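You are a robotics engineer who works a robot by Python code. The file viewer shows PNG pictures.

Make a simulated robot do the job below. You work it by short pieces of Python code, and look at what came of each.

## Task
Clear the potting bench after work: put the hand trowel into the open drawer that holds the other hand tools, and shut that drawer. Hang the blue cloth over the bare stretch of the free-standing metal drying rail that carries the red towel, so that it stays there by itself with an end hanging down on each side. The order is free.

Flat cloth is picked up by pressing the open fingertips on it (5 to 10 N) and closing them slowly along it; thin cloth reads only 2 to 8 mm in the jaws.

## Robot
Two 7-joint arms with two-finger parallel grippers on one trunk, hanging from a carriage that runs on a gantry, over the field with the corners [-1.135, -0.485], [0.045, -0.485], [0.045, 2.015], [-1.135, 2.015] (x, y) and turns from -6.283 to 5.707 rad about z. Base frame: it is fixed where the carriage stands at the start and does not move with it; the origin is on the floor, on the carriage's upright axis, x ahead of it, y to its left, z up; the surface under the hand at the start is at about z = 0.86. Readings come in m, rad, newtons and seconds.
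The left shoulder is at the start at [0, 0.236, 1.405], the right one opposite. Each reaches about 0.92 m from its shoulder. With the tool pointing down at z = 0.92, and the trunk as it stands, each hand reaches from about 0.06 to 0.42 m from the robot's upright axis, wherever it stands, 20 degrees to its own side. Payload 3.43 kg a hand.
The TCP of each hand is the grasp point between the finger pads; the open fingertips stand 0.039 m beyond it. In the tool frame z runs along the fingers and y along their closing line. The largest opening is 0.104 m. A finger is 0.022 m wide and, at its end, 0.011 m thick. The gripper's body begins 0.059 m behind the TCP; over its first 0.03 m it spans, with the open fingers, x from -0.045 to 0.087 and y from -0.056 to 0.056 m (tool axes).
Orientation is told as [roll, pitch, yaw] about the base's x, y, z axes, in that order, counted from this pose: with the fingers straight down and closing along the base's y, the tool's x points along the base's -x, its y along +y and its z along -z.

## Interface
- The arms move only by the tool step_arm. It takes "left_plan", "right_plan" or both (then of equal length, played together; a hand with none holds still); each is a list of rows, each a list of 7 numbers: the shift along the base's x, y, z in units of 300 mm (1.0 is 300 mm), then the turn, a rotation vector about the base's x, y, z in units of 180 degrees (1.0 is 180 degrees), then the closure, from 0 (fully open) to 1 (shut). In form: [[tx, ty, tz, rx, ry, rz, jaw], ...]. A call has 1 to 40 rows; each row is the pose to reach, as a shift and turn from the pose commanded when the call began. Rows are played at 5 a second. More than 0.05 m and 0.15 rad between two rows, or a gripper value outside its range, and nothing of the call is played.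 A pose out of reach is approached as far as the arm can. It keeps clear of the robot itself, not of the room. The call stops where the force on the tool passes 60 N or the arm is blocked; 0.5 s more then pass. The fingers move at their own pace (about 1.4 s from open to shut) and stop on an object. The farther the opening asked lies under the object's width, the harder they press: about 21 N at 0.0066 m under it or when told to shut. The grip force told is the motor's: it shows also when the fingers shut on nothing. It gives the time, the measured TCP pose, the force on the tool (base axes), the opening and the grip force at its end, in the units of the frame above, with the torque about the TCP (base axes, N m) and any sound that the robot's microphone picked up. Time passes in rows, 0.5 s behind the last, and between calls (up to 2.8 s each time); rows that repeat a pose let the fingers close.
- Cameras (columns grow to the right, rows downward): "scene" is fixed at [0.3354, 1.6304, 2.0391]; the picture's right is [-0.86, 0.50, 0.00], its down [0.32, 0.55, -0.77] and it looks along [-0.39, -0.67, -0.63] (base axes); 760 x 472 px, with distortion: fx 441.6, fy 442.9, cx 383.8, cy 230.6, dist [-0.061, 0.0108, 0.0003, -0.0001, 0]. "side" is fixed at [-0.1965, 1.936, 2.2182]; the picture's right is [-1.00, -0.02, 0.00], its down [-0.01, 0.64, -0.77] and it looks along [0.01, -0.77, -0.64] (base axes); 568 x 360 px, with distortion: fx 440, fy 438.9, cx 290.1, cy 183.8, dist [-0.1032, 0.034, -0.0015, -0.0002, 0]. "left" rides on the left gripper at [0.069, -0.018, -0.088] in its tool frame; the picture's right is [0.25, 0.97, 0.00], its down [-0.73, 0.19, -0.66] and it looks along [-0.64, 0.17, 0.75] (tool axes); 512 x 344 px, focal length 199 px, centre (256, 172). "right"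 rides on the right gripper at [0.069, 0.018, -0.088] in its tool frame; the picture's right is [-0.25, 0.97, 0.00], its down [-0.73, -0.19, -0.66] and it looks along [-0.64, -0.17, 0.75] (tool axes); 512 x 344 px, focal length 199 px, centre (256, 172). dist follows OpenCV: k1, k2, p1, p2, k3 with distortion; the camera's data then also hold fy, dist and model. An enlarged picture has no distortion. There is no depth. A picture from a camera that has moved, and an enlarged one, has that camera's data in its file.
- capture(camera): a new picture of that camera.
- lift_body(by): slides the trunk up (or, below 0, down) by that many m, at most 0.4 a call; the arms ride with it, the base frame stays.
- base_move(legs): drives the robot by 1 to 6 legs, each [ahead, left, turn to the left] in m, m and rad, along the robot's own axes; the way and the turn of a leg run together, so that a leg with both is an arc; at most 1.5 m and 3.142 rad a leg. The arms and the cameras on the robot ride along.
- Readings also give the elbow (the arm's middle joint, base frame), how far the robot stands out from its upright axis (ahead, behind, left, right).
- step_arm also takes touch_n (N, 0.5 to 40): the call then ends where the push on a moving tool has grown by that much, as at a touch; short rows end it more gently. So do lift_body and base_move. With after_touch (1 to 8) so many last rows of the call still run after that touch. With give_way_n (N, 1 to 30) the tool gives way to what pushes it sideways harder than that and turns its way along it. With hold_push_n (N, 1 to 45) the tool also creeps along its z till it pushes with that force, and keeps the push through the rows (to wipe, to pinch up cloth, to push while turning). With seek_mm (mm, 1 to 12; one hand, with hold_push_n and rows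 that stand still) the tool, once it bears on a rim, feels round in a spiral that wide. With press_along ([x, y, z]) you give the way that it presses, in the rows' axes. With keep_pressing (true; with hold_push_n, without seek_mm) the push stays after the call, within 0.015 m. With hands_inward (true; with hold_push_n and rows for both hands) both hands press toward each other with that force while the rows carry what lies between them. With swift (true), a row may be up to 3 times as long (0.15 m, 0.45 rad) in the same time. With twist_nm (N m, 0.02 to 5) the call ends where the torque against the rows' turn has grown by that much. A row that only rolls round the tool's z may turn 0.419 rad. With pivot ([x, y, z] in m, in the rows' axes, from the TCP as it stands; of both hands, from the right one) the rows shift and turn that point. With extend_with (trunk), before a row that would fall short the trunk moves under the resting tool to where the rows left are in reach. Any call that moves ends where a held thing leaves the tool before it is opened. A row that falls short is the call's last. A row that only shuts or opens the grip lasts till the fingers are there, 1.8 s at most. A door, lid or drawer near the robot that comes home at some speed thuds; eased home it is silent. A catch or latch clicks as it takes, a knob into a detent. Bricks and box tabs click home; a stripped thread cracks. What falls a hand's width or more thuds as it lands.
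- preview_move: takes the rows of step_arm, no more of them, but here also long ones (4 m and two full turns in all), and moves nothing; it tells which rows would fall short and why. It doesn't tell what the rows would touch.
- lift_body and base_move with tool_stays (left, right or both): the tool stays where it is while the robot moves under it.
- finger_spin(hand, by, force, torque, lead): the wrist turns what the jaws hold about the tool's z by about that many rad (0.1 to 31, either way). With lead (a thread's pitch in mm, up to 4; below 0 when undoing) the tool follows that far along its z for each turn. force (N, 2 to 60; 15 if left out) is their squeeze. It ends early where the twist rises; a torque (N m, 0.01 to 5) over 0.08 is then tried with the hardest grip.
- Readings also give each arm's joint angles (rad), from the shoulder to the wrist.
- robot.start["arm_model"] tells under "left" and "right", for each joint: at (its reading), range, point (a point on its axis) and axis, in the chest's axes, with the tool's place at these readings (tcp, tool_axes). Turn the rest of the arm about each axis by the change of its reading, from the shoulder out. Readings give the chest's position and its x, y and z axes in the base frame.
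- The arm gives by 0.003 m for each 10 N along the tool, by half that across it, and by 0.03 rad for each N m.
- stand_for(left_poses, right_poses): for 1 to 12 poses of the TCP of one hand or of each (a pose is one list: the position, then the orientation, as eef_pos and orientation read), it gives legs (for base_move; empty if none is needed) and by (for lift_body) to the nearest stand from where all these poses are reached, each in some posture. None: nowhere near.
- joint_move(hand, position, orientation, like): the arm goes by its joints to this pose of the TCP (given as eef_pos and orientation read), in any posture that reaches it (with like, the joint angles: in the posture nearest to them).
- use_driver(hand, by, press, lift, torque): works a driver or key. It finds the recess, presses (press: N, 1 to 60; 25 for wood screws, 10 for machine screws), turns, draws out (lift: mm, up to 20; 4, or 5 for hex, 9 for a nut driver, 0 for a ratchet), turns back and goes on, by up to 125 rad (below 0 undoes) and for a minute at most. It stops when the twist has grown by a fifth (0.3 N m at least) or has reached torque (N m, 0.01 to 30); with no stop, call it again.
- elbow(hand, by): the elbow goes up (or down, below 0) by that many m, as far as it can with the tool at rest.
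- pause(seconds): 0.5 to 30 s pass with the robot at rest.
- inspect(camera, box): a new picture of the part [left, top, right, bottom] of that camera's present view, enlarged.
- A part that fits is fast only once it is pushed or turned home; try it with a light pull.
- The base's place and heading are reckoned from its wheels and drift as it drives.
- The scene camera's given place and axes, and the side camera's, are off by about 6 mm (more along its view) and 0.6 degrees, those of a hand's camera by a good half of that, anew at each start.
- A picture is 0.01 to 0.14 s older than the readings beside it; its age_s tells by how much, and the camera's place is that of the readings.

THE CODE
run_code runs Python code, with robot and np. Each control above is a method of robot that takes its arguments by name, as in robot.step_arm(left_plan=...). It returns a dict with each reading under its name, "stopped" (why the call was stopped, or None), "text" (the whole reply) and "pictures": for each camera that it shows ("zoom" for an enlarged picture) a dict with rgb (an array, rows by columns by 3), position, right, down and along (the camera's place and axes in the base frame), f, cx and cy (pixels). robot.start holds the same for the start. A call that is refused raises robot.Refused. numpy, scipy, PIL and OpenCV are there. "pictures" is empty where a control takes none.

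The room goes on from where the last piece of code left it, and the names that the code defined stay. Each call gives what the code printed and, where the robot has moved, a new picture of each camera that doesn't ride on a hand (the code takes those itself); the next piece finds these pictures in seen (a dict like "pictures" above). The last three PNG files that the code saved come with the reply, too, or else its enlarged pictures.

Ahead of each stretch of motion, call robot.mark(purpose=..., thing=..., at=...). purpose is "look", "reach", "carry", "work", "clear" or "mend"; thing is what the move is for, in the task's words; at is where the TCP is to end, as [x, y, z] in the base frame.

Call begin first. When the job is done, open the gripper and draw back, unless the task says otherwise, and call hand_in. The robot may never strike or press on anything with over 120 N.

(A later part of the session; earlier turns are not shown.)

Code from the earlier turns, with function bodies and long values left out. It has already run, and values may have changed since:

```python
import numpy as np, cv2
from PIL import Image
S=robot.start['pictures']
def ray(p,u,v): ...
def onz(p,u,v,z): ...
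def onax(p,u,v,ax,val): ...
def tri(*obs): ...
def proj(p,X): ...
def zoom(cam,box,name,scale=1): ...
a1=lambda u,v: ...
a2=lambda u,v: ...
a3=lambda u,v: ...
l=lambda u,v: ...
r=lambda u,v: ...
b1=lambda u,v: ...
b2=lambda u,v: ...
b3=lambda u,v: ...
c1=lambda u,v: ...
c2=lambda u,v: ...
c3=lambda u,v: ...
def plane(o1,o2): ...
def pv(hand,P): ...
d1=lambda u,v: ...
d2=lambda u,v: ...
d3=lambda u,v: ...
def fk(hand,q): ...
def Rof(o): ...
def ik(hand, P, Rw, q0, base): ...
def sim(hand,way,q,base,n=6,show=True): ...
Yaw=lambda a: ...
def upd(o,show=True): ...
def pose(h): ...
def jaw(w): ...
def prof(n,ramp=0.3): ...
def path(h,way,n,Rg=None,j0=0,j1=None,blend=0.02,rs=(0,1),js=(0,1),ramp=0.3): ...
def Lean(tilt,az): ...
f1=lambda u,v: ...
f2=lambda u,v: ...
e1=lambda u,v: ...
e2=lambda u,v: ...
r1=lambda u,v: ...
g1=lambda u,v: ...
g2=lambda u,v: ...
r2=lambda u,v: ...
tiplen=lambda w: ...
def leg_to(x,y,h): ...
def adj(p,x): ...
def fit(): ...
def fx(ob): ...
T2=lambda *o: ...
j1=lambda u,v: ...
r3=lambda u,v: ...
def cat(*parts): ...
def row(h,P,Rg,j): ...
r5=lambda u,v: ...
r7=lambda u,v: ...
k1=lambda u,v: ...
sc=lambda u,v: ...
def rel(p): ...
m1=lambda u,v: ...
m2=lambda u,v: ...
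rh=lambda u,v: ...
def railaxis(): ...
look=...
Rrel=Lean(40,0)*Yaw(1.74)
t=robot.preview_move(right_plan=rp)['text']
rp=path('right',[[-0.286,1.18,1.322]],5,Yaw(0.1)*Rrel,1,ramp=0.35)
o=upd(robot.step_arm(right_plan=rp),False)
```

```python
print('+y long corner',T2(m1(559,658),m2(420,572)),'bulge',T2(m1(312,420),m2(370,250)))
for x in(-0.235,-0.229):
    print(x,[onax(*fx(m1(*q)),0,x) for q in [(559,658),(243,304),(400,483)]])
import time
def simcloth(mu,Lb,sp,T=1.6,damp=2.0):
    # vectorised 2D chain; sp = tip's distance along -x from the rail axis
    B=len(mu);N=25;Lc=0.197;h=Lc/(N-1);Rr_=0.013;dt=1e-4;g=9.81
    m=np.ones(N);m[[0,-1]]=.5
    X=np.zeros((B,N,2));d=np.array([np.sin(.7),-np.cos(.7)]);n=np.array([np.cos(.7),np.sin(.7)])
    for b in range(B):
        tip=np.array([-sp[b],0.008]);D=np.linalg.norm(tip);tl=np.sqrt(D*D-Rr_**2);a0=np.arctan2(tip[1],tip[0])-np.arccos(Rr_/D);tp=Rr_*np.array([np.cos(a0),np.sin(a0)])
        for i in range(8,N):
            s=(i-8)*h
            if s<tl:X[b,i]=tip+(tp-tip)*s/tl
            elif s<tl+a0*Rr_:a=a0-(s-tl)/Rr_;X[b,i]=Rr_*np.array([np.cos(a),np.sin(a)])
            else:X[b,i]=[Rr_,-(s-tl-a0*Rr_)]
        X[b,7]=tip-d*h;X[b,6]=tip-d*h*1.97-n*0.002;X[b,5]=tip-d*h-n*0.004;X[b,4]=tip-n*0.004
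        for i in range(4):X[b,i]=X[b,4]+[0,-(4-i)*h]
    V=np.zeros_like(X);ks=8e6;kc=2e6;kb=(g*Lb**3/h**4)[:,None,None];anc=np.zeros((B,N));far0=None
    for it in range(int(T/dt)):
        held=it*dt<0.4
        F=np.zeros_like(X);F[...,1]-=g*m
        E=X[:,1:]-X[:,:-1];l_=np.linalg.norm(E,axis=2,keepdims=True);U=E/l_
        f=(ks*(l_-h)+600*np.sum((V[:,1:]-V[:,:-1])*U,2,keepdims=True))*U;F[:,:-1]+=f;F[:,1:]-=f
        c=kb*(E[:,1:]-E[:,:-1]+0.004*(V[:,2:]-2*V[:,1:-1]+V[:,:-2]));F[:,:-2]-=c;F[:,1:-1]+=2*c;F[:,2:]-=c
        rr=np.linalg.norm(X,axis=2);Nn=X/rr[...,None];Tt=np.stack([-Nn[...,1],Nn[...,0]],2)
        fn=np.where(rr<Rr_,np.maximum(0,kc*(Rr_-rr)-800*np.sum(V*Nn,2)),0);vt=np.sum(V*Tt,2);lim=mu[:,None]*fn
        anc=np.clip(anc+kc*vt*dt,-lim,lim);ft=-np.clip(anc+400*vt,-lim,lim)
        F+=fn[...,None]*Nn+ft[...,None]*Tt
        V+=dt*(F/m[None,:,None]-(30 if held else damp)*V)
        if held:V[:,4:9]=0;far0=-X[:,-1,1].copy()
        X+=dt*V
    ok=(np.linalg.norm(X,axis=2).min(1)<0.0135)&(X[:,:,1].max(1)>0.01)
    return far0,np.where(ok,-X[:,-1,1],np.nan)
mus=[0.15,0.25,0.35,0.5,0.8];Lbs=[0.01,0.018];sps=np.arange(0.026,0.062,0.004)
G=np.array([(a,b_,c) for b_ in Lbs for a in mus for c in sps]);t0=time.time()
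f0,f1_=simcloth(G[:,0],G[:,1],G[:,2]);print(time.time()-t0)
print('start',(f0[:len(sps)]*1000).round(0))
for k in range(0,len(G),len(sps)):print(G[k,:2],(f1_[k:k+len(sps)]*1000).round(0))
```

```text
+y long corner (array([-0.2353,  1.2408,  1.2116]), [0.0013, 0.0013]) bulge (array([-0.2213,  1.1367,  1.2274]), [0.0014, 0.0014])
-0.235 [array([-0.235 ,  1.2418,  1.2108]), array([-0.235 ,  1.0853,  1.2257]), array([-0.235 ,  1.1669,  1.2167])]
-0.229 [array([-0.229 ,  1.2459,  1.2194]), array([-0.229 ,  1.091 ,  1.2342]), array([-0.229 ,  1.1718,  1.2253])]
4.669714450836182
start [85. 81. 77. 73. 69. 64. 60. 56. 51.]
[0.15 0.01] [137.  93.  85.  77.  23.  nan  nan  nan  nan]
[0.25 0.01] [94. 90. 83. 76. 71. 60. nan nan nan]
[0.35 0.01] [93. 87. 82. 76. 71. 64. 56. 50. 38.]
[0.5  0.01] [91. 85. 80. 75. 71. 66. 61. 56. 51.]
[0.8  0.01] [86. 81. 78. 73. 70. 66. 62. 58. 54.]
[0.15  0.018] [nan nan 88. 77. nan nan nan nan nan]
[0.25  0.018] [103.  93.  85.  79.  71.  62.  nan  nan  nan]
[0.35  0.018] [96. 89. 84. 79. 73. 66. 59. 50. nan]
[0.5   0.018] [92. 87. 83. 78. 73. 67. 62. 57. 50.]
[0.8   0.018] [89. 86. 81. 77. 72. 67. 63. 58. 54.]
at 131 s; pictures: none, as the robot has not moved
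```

```python
robot.mark(purpose='clear',thing='blue cloth',at=[-0.39,1.18,1.40])
jo=jaw(0.032)
rp=[[-0.0015/.3,0,-0.001/.3,0,0,0,1.0],[-0.0027/.3,0,-0.0015/.3,0,0,0,1.0],[-0.0027/.3,0,-0.0015/.3,0,0,0,jo]]
o=upd(robot.step_arm(right_plan=rp),False);print(o['stopped'],o['right_eef_pos'],o['right_force'],o['right_gripper_width'])
look();M2=zoom('side',[280,245,370,320],'m2',2)
```

```text
None [-0.2882, 1.1791, 1.3184] [-1.1, -0.1, 1.2] 0.0316
at 135 s; pictures: scene, side, rh.png, m1.png, m2.png
```

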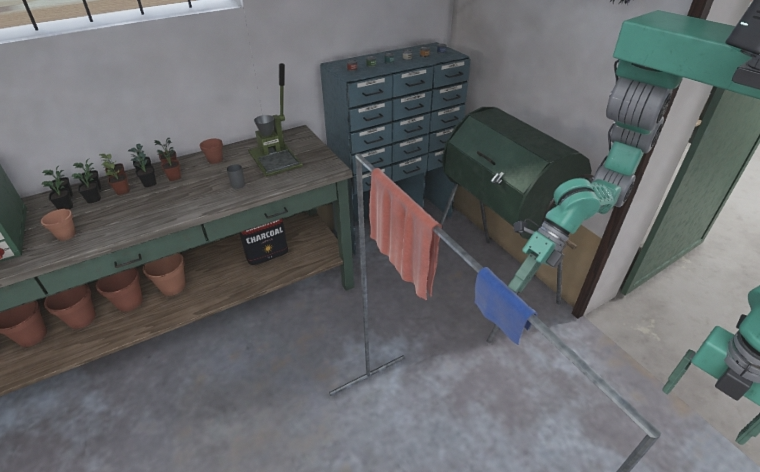

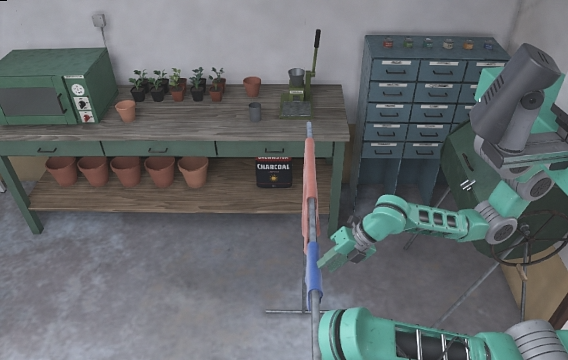

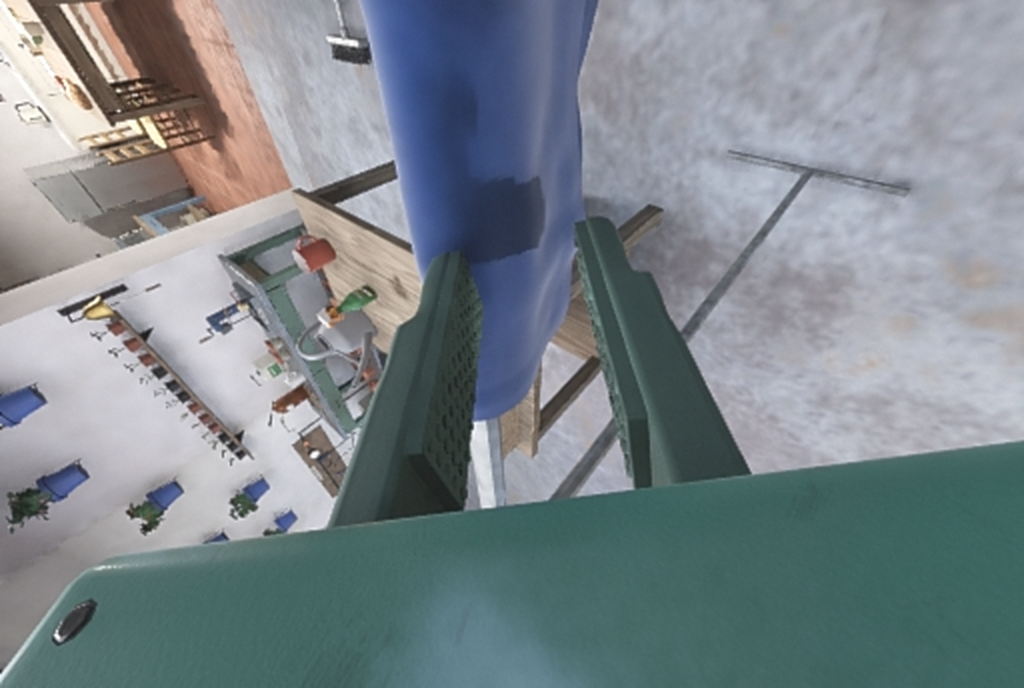

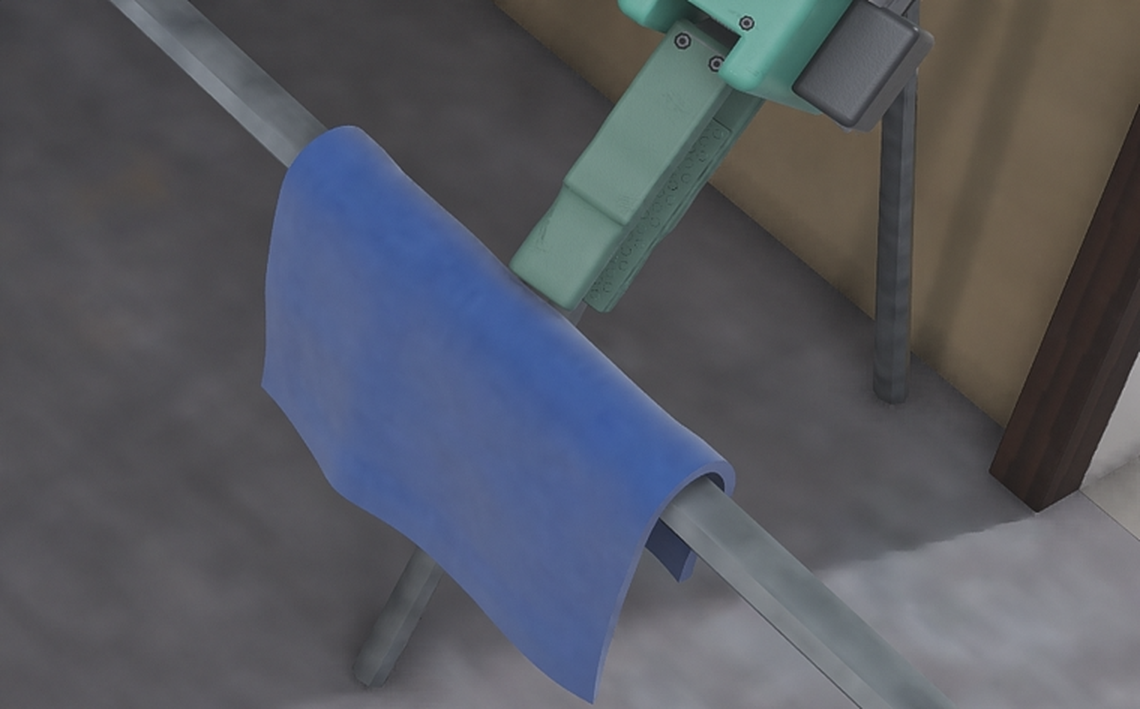

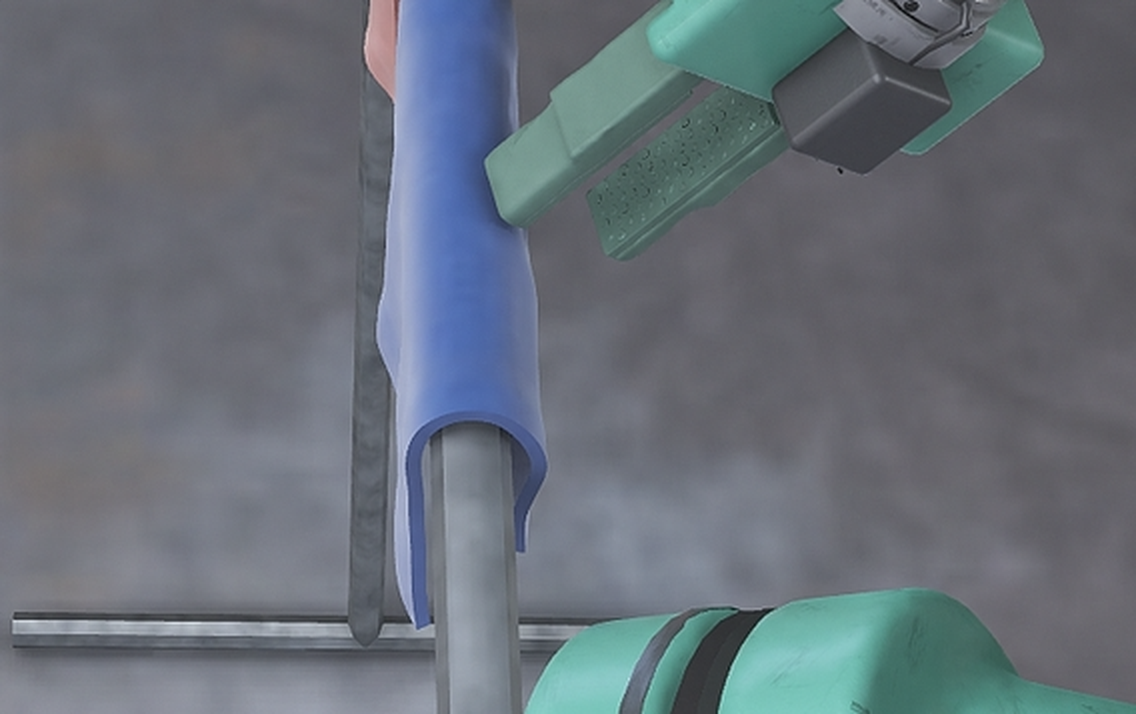

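```python
print('far corner',T2(m1(591,703),m2(419,627)),'near corner',T2(m1(682,583),m2(519,551)),'bulge',T2(m1(335,488),m2(377,335)),onax(*fx(m1(262,385)),0,-0.235))
def blue(p):
    a=p['rgb'].astype(int);m=((a[...,2]-a[...,0])>25)&((a[...,2]-a[...,1])>20)
    m=cv2.morphologyEx(m.astype(np.uint8),cv2.MORPH_OPEN,np.ones((3,3)));v,u=np.nonzero(m);return len(u),u.mean().round(1),v.mean().round(1),v.max()
BX=[450,255,590,355]
Q0=zoom('scene',BX,'q0',1.5);print(blue(Q0))
o=upd(robot.pause(seconds=2),False);print(o['t'],o['right_force'])
Q1=zoom('scene',BX,'q1',1.5);print(blue(Q1))
M2=zoom('side',[280,245,370,320],'m2',2)
```

```text
far corner (array([-0.2348,  1.2564,  1.2074]), [0.0013, 0.0013]) near corner (array([-0.262 ,  1.2565,  1.2468]), [0.0003, 0.0003]) bulge (array([-0.224 ,  1.1502,  1.2046]), [0.0007, 0.0007]) [-0.235   1.1006  1.1997]
(53462, np.float64(291.1), np.float64(235.0), np.int64(421))
137.0 [-0.1, 0.7, 1.2]
(53353, np.float64(290.9), np.float64(234.8), np.int64(421))
at 137 s; pictures: scene, side, q0.png, q1.png, m2.png
```

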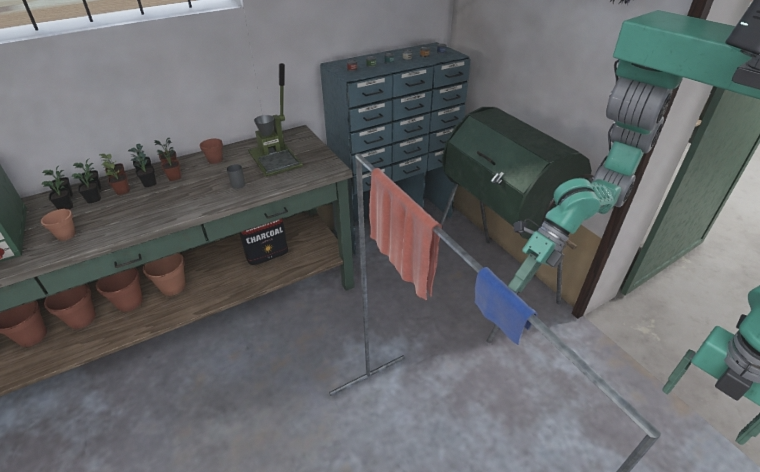

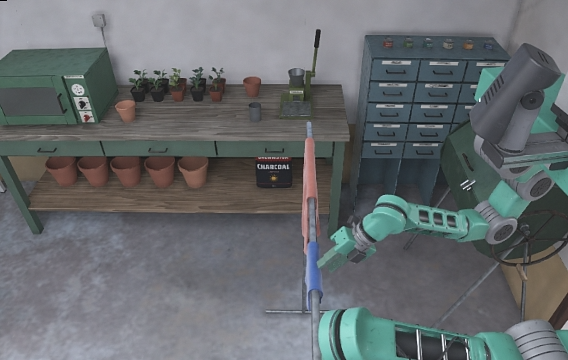

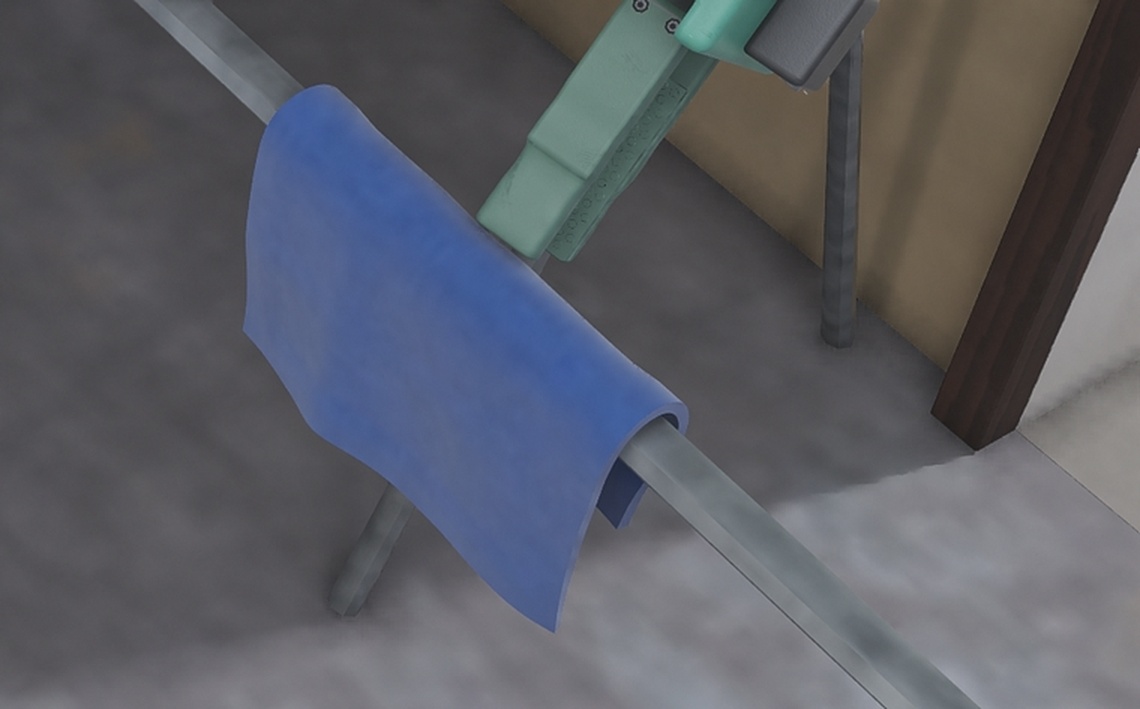

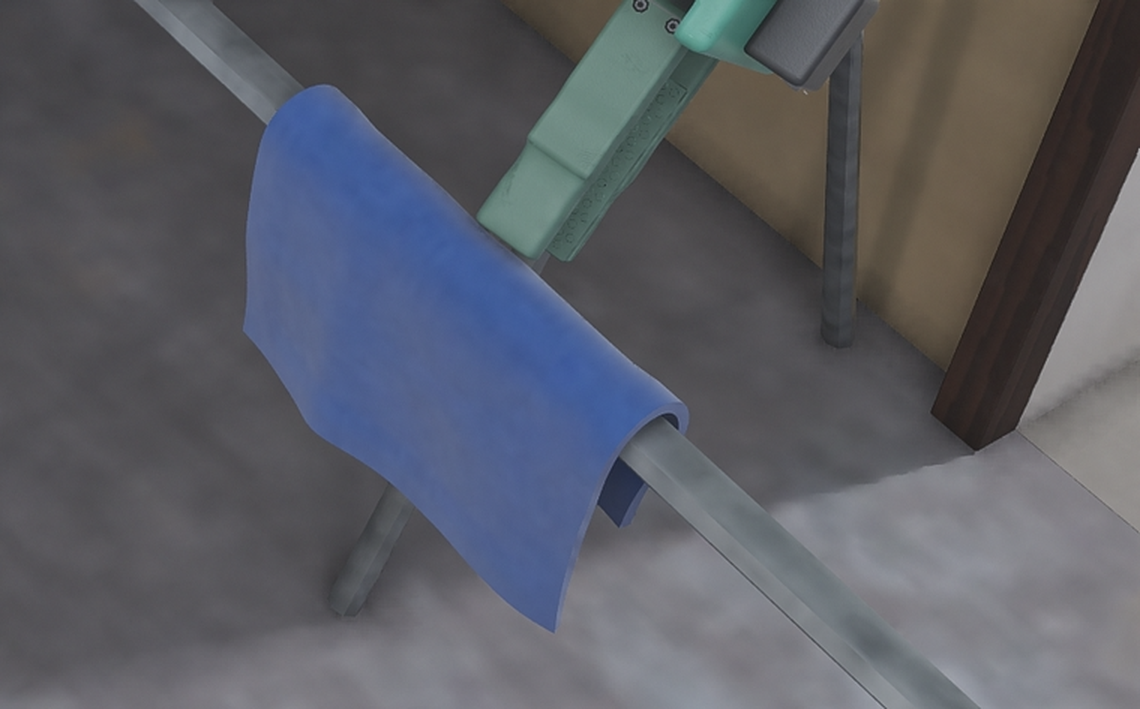

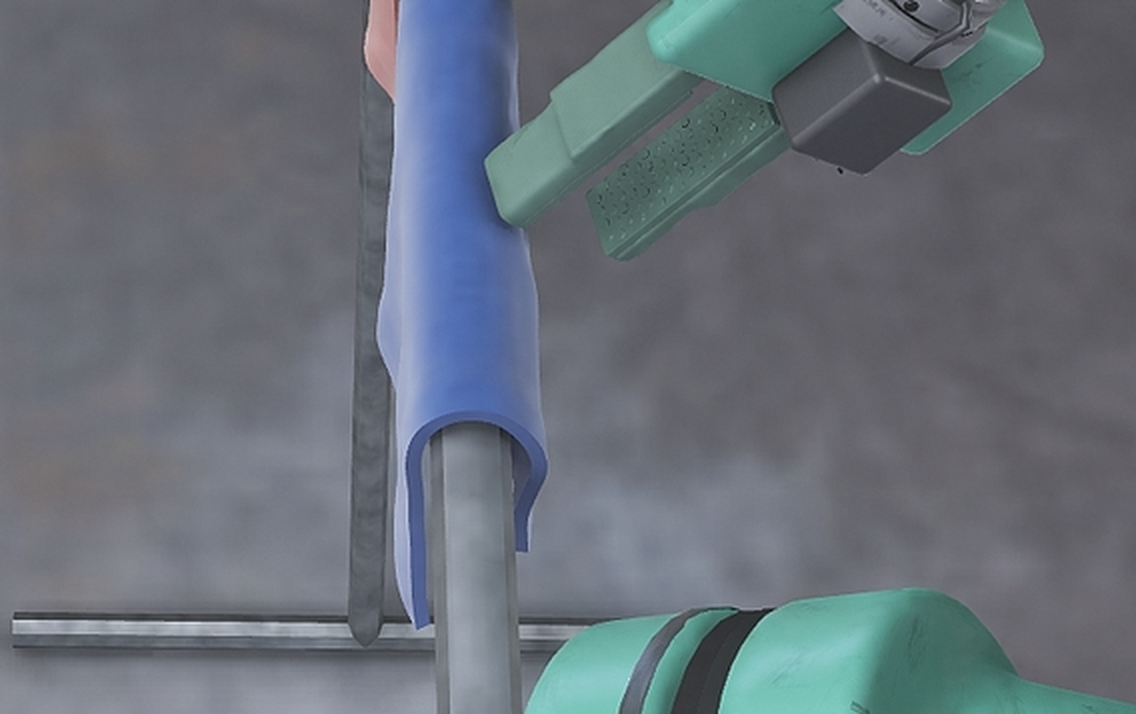

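```python
RH=robot.capture(camera='right')['pictures']['right'];Image.fromarray(RH['rgb']).resize((1024,688),Image.LANCZOS).save('rh.png')
print(RH['position'])
for x in(-0.255,-0.262):
    print(x,[onax(*rh(*q),0,x) for q in [(597,3),(578,90),(582,200),(570,300),(548,338)]])
for X in ([-0.259,1.258,1.248],[-0.2435,1.258,1.297],[-0.2435,1.35,1.297]):print(proj(RH,X)*2)
```

```text
[-0.3431  1.1035  1.3811]
-0.255 [array([-0.255 ,  1.1165,  1.2333]), array([-0.255 ,  1.1397,  1.2403]), array([-0.255 ,  1.1846,  1.2289]), array([-0.255 ,  1.2413,  1.2299]), array([-0.255 ,  1.2559,  1.2492])]
-0.262 [array([-0.262 ,  1.1155,  1.245 ]), array([-0.262 ,  1.1368,  1.2515]), array([-0.262 ,  1.1781,  1.241 ]), array([-0.262 ,  1.2304,  1.2419]), array([-0.262 ,  1.2438,  1.2597])]
[554.9521 342.6639]
[472.9335 382.2498]
[484.8641 470.7675]
at 137 s; pictures: rh.png
```

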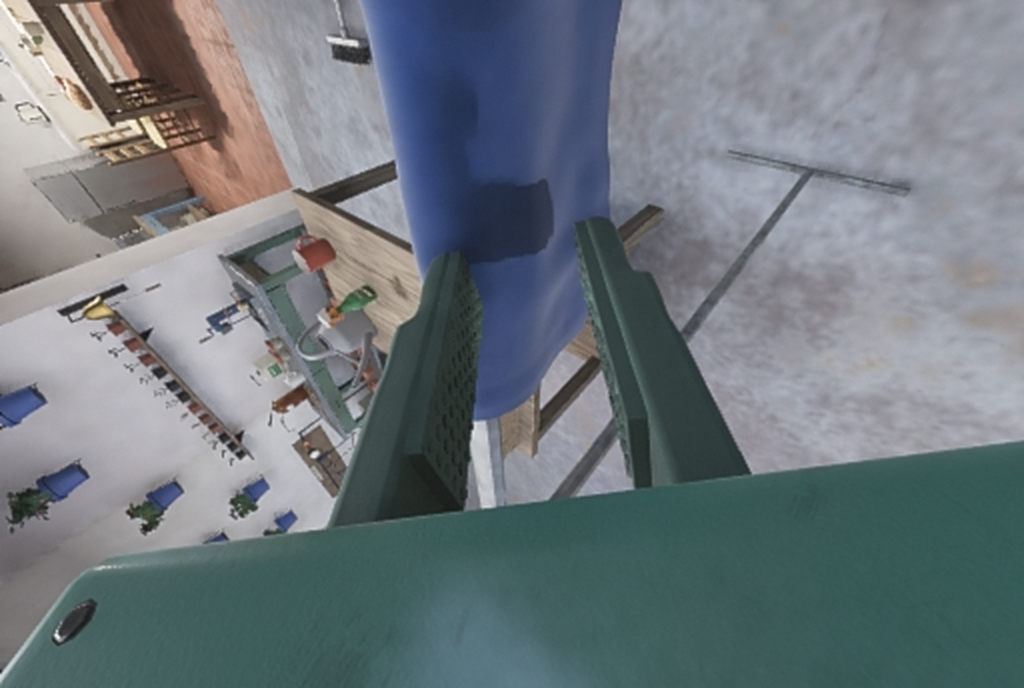

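```python
robot.mark(purpose='clear',thing='blue cloth',at=[-0.49,1.155,1.345])
rp=path('right',[[-0.345,1.18,1.345]],8,None,jo,0,js=(0.3,1),ramp=0.4)
t=robot.preview_move(right_plan=rp)['text'];print(t)
if t.startswith('every'):
    o=upd(robot.step_arm(right_plan=rp),False);print(o['stopped'],o['right_eef_pos'],o['right_gripper_width'])
    o=upd(robot.base_move(legs=[[-0.15,0,0]]))
    Q2=zoom('scene',BX,'q2',1.5);print(blue(Q2))
    M2=zoom('side',[280,235,370,320],'m2',2)
    RH=robot.capture(camera='right')['pictures']['right'];Image.fromarray(RH['rgb']).resize((1024,688),Image.LANCZOS).save('rh.png')
```

```text
right max step 0.011 m 0.000 rad
every row is in reach
None [-0.3458, 1.1811, 1.3457] 0.1043
t: 140.4
left_eef_pos: [-0.4239, 1.5664, 1.4251]
left_orientation: [0.001, 0.0, 0.18]
left_force: [0.6, -0.9, 0.6]
left_moment: [0.02, 0.02, -0.02]
left_gripper_width: 0.1038
left_gripper_force: 0.1
left_joint angles: [-0.07, 0.061, 1.581, 0.394, 1.923, 2.779, 1.993]
left_elbow: [-0.7719, 1.5275, 1.5004]
right_eef_pos: [-0.4946, 1.1547, 1.3455]
right_orientation: [-0.694, 0.105, 1.795]
right_force: [0.0, 0.0, -0.6]
right_moment: [0.07, -0.02, 0.04]
right_gripper_width: 0.1043
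right_gripper_force: 0.0
right_joint angles: [-0.225, -0.937, 0.885, 2.138, 2.428, 1.691, 1.161]
right_elbow: [-0.9518, 1.0042, 1.3587]
trunk travel left (down, up): [-0.629, 0.011]
robot x, y, heading: [-0.8961, 1.2756, 0.18]
stands out: [0.581, 0.21, 0.312, 0.332]
chest position: [-0.8991, 1.2768, 1.6159]
chest axes: [[0.9838, 0.1791, 0.0], [-0.1791, 0.9838, 0.0], [0.0, 0.0, 1.0]]
(53492, np.float64(290.8), np.float64(234.7), np.int64(421))
at 140 s; pictures: scene, side, q2.png, m2.png, rh.png
```

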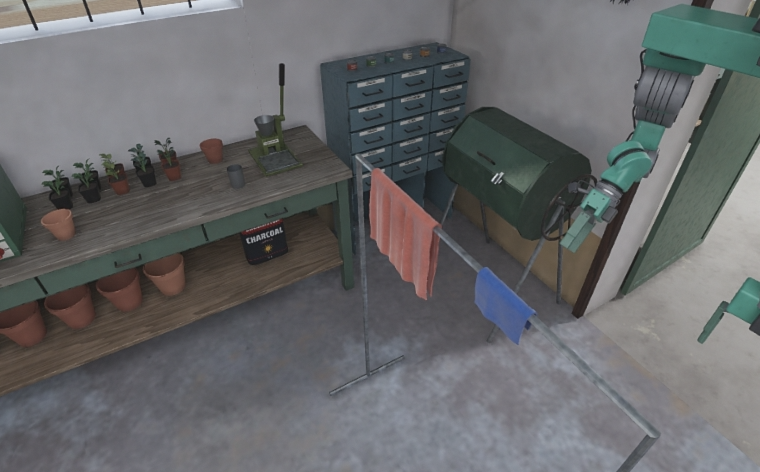

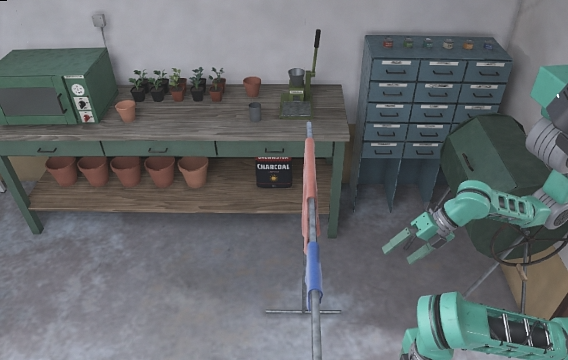

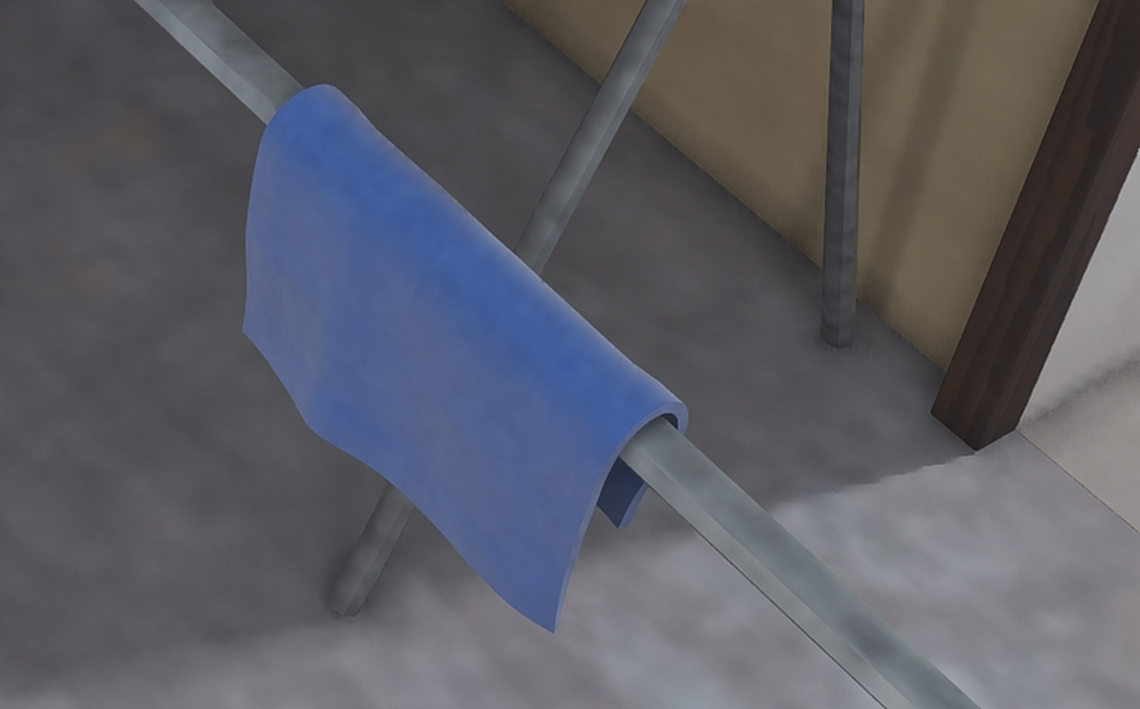

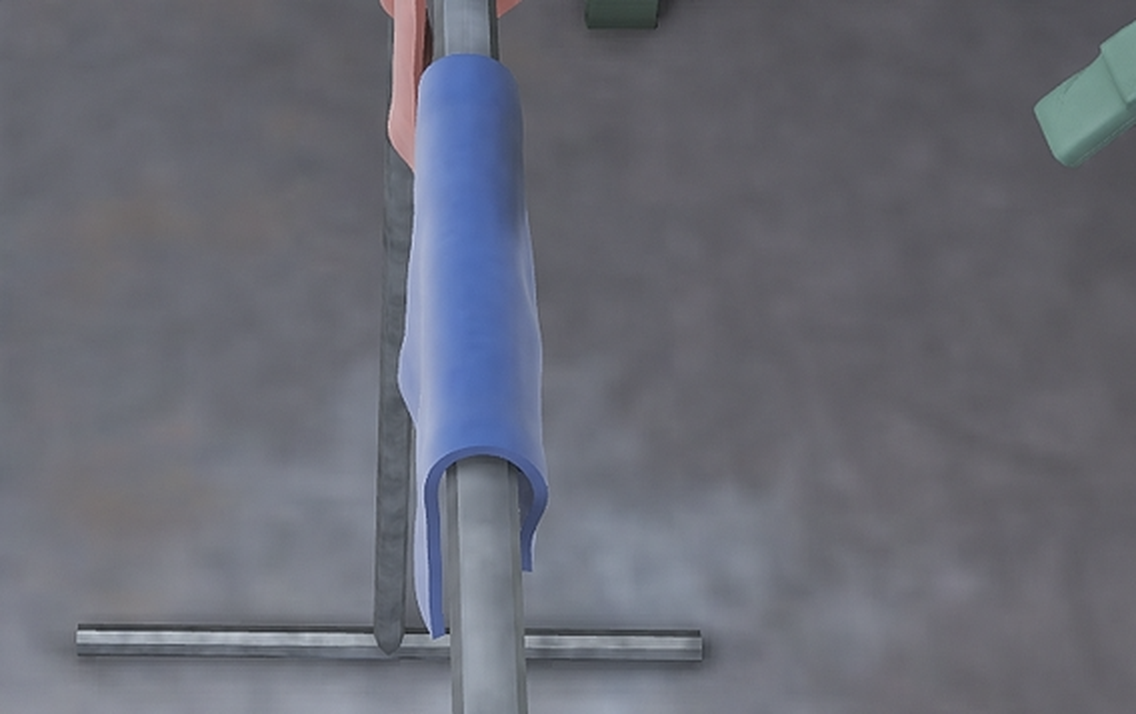

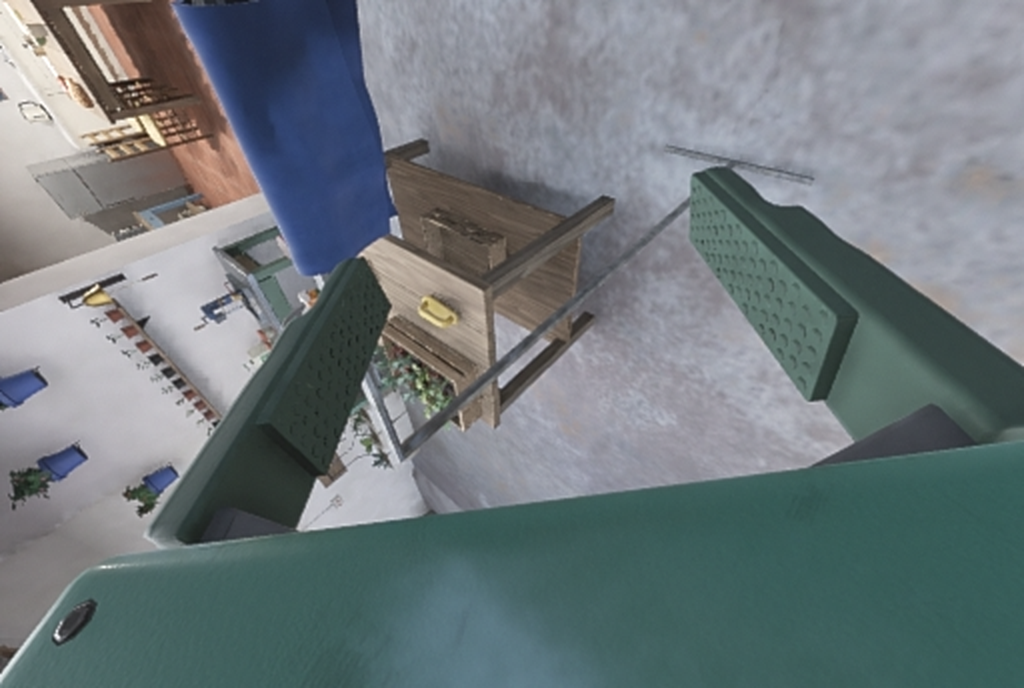

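```python
print([onax(*rh(*q),0,-0.26) for q in [(330,10),(357,95),(368,170),(388,225)]])
U1=zoom('scene',[100,160,380,300],'u1',1.5)
U2=zoom('side',[130,120,350,200],'u2',2)
now=robot.capture(camera='scene')['pictures']['scene']['rgb'].astype(float)
df=np.abs(cv2.GaussianBlur(now,(3,3),0)-cv2.GaussianBlur(S['scene']['rgb'].astype(float),(3,3),0)).max(2)
Image.fromarray(np.clip(df*5,0,255).astype(np.uint8)).resize((1140,708)).save('diff.png')
```

```text
[array([-0.26  ,  1.1002,  1.2382]), array([-0.26  ,  1.1459,  1.2344]), array([-0.26  ,  1.1951,  1.2411]), array([-0.26  ,  1.2434,  1.236 ])]
at 140 s; pictures: u1.png, u2.png, diff.png
```

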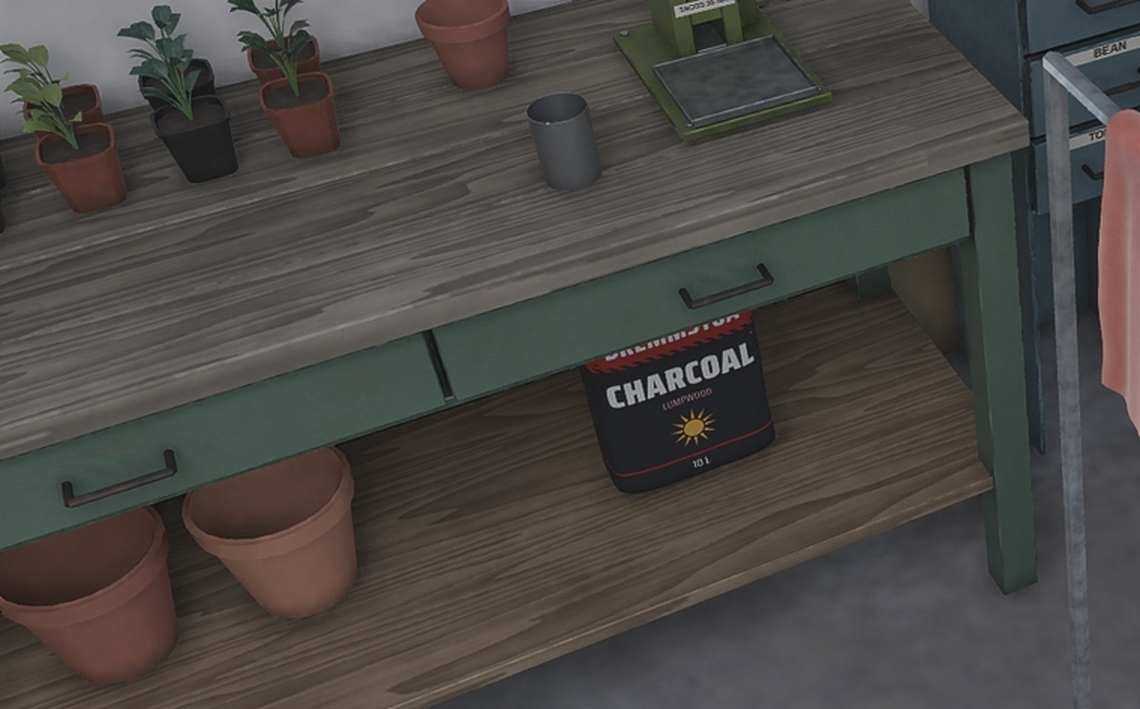

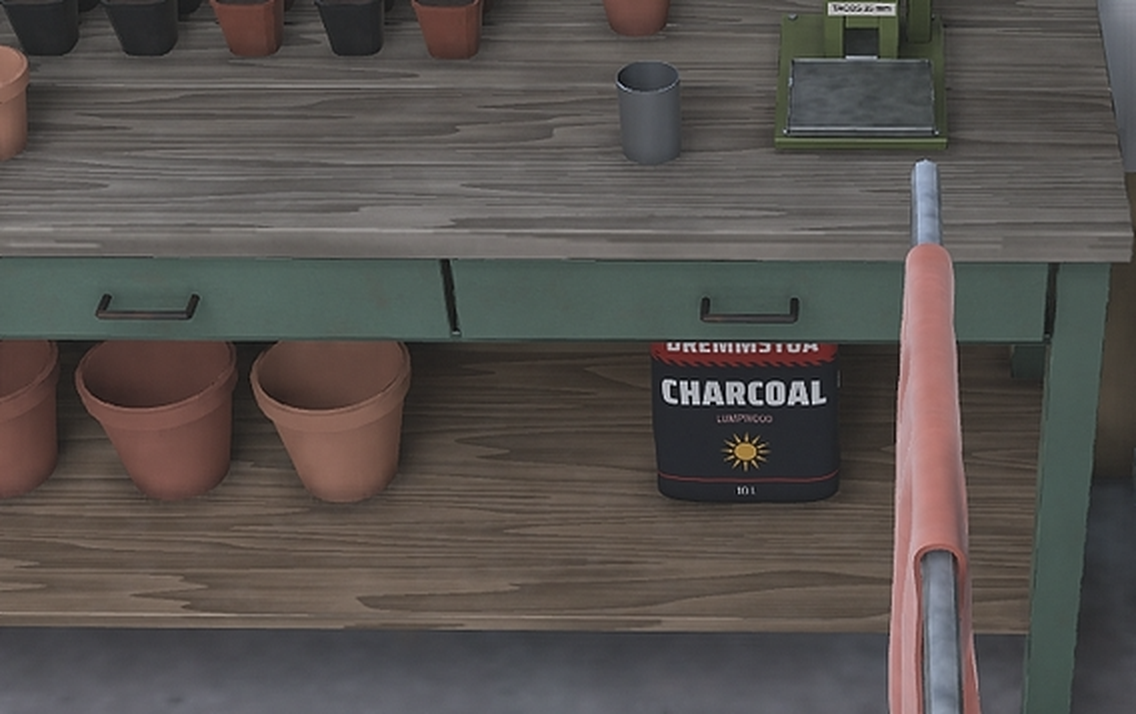

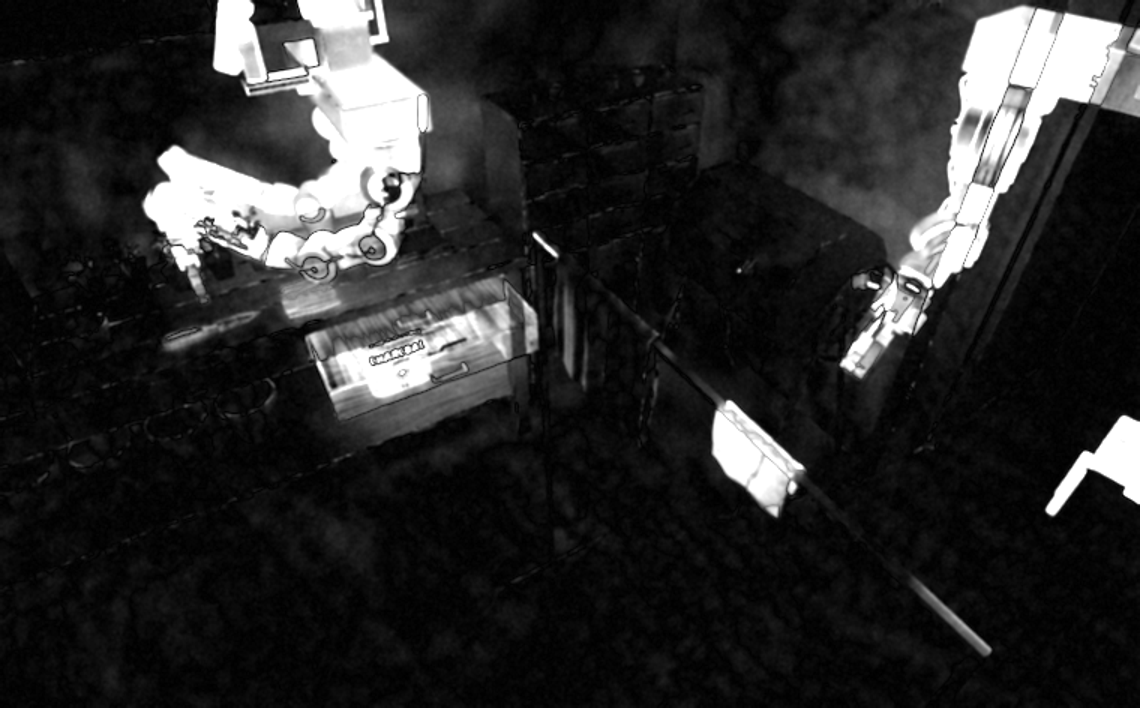

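Request:
hand_in()

```text
Handed in.
```

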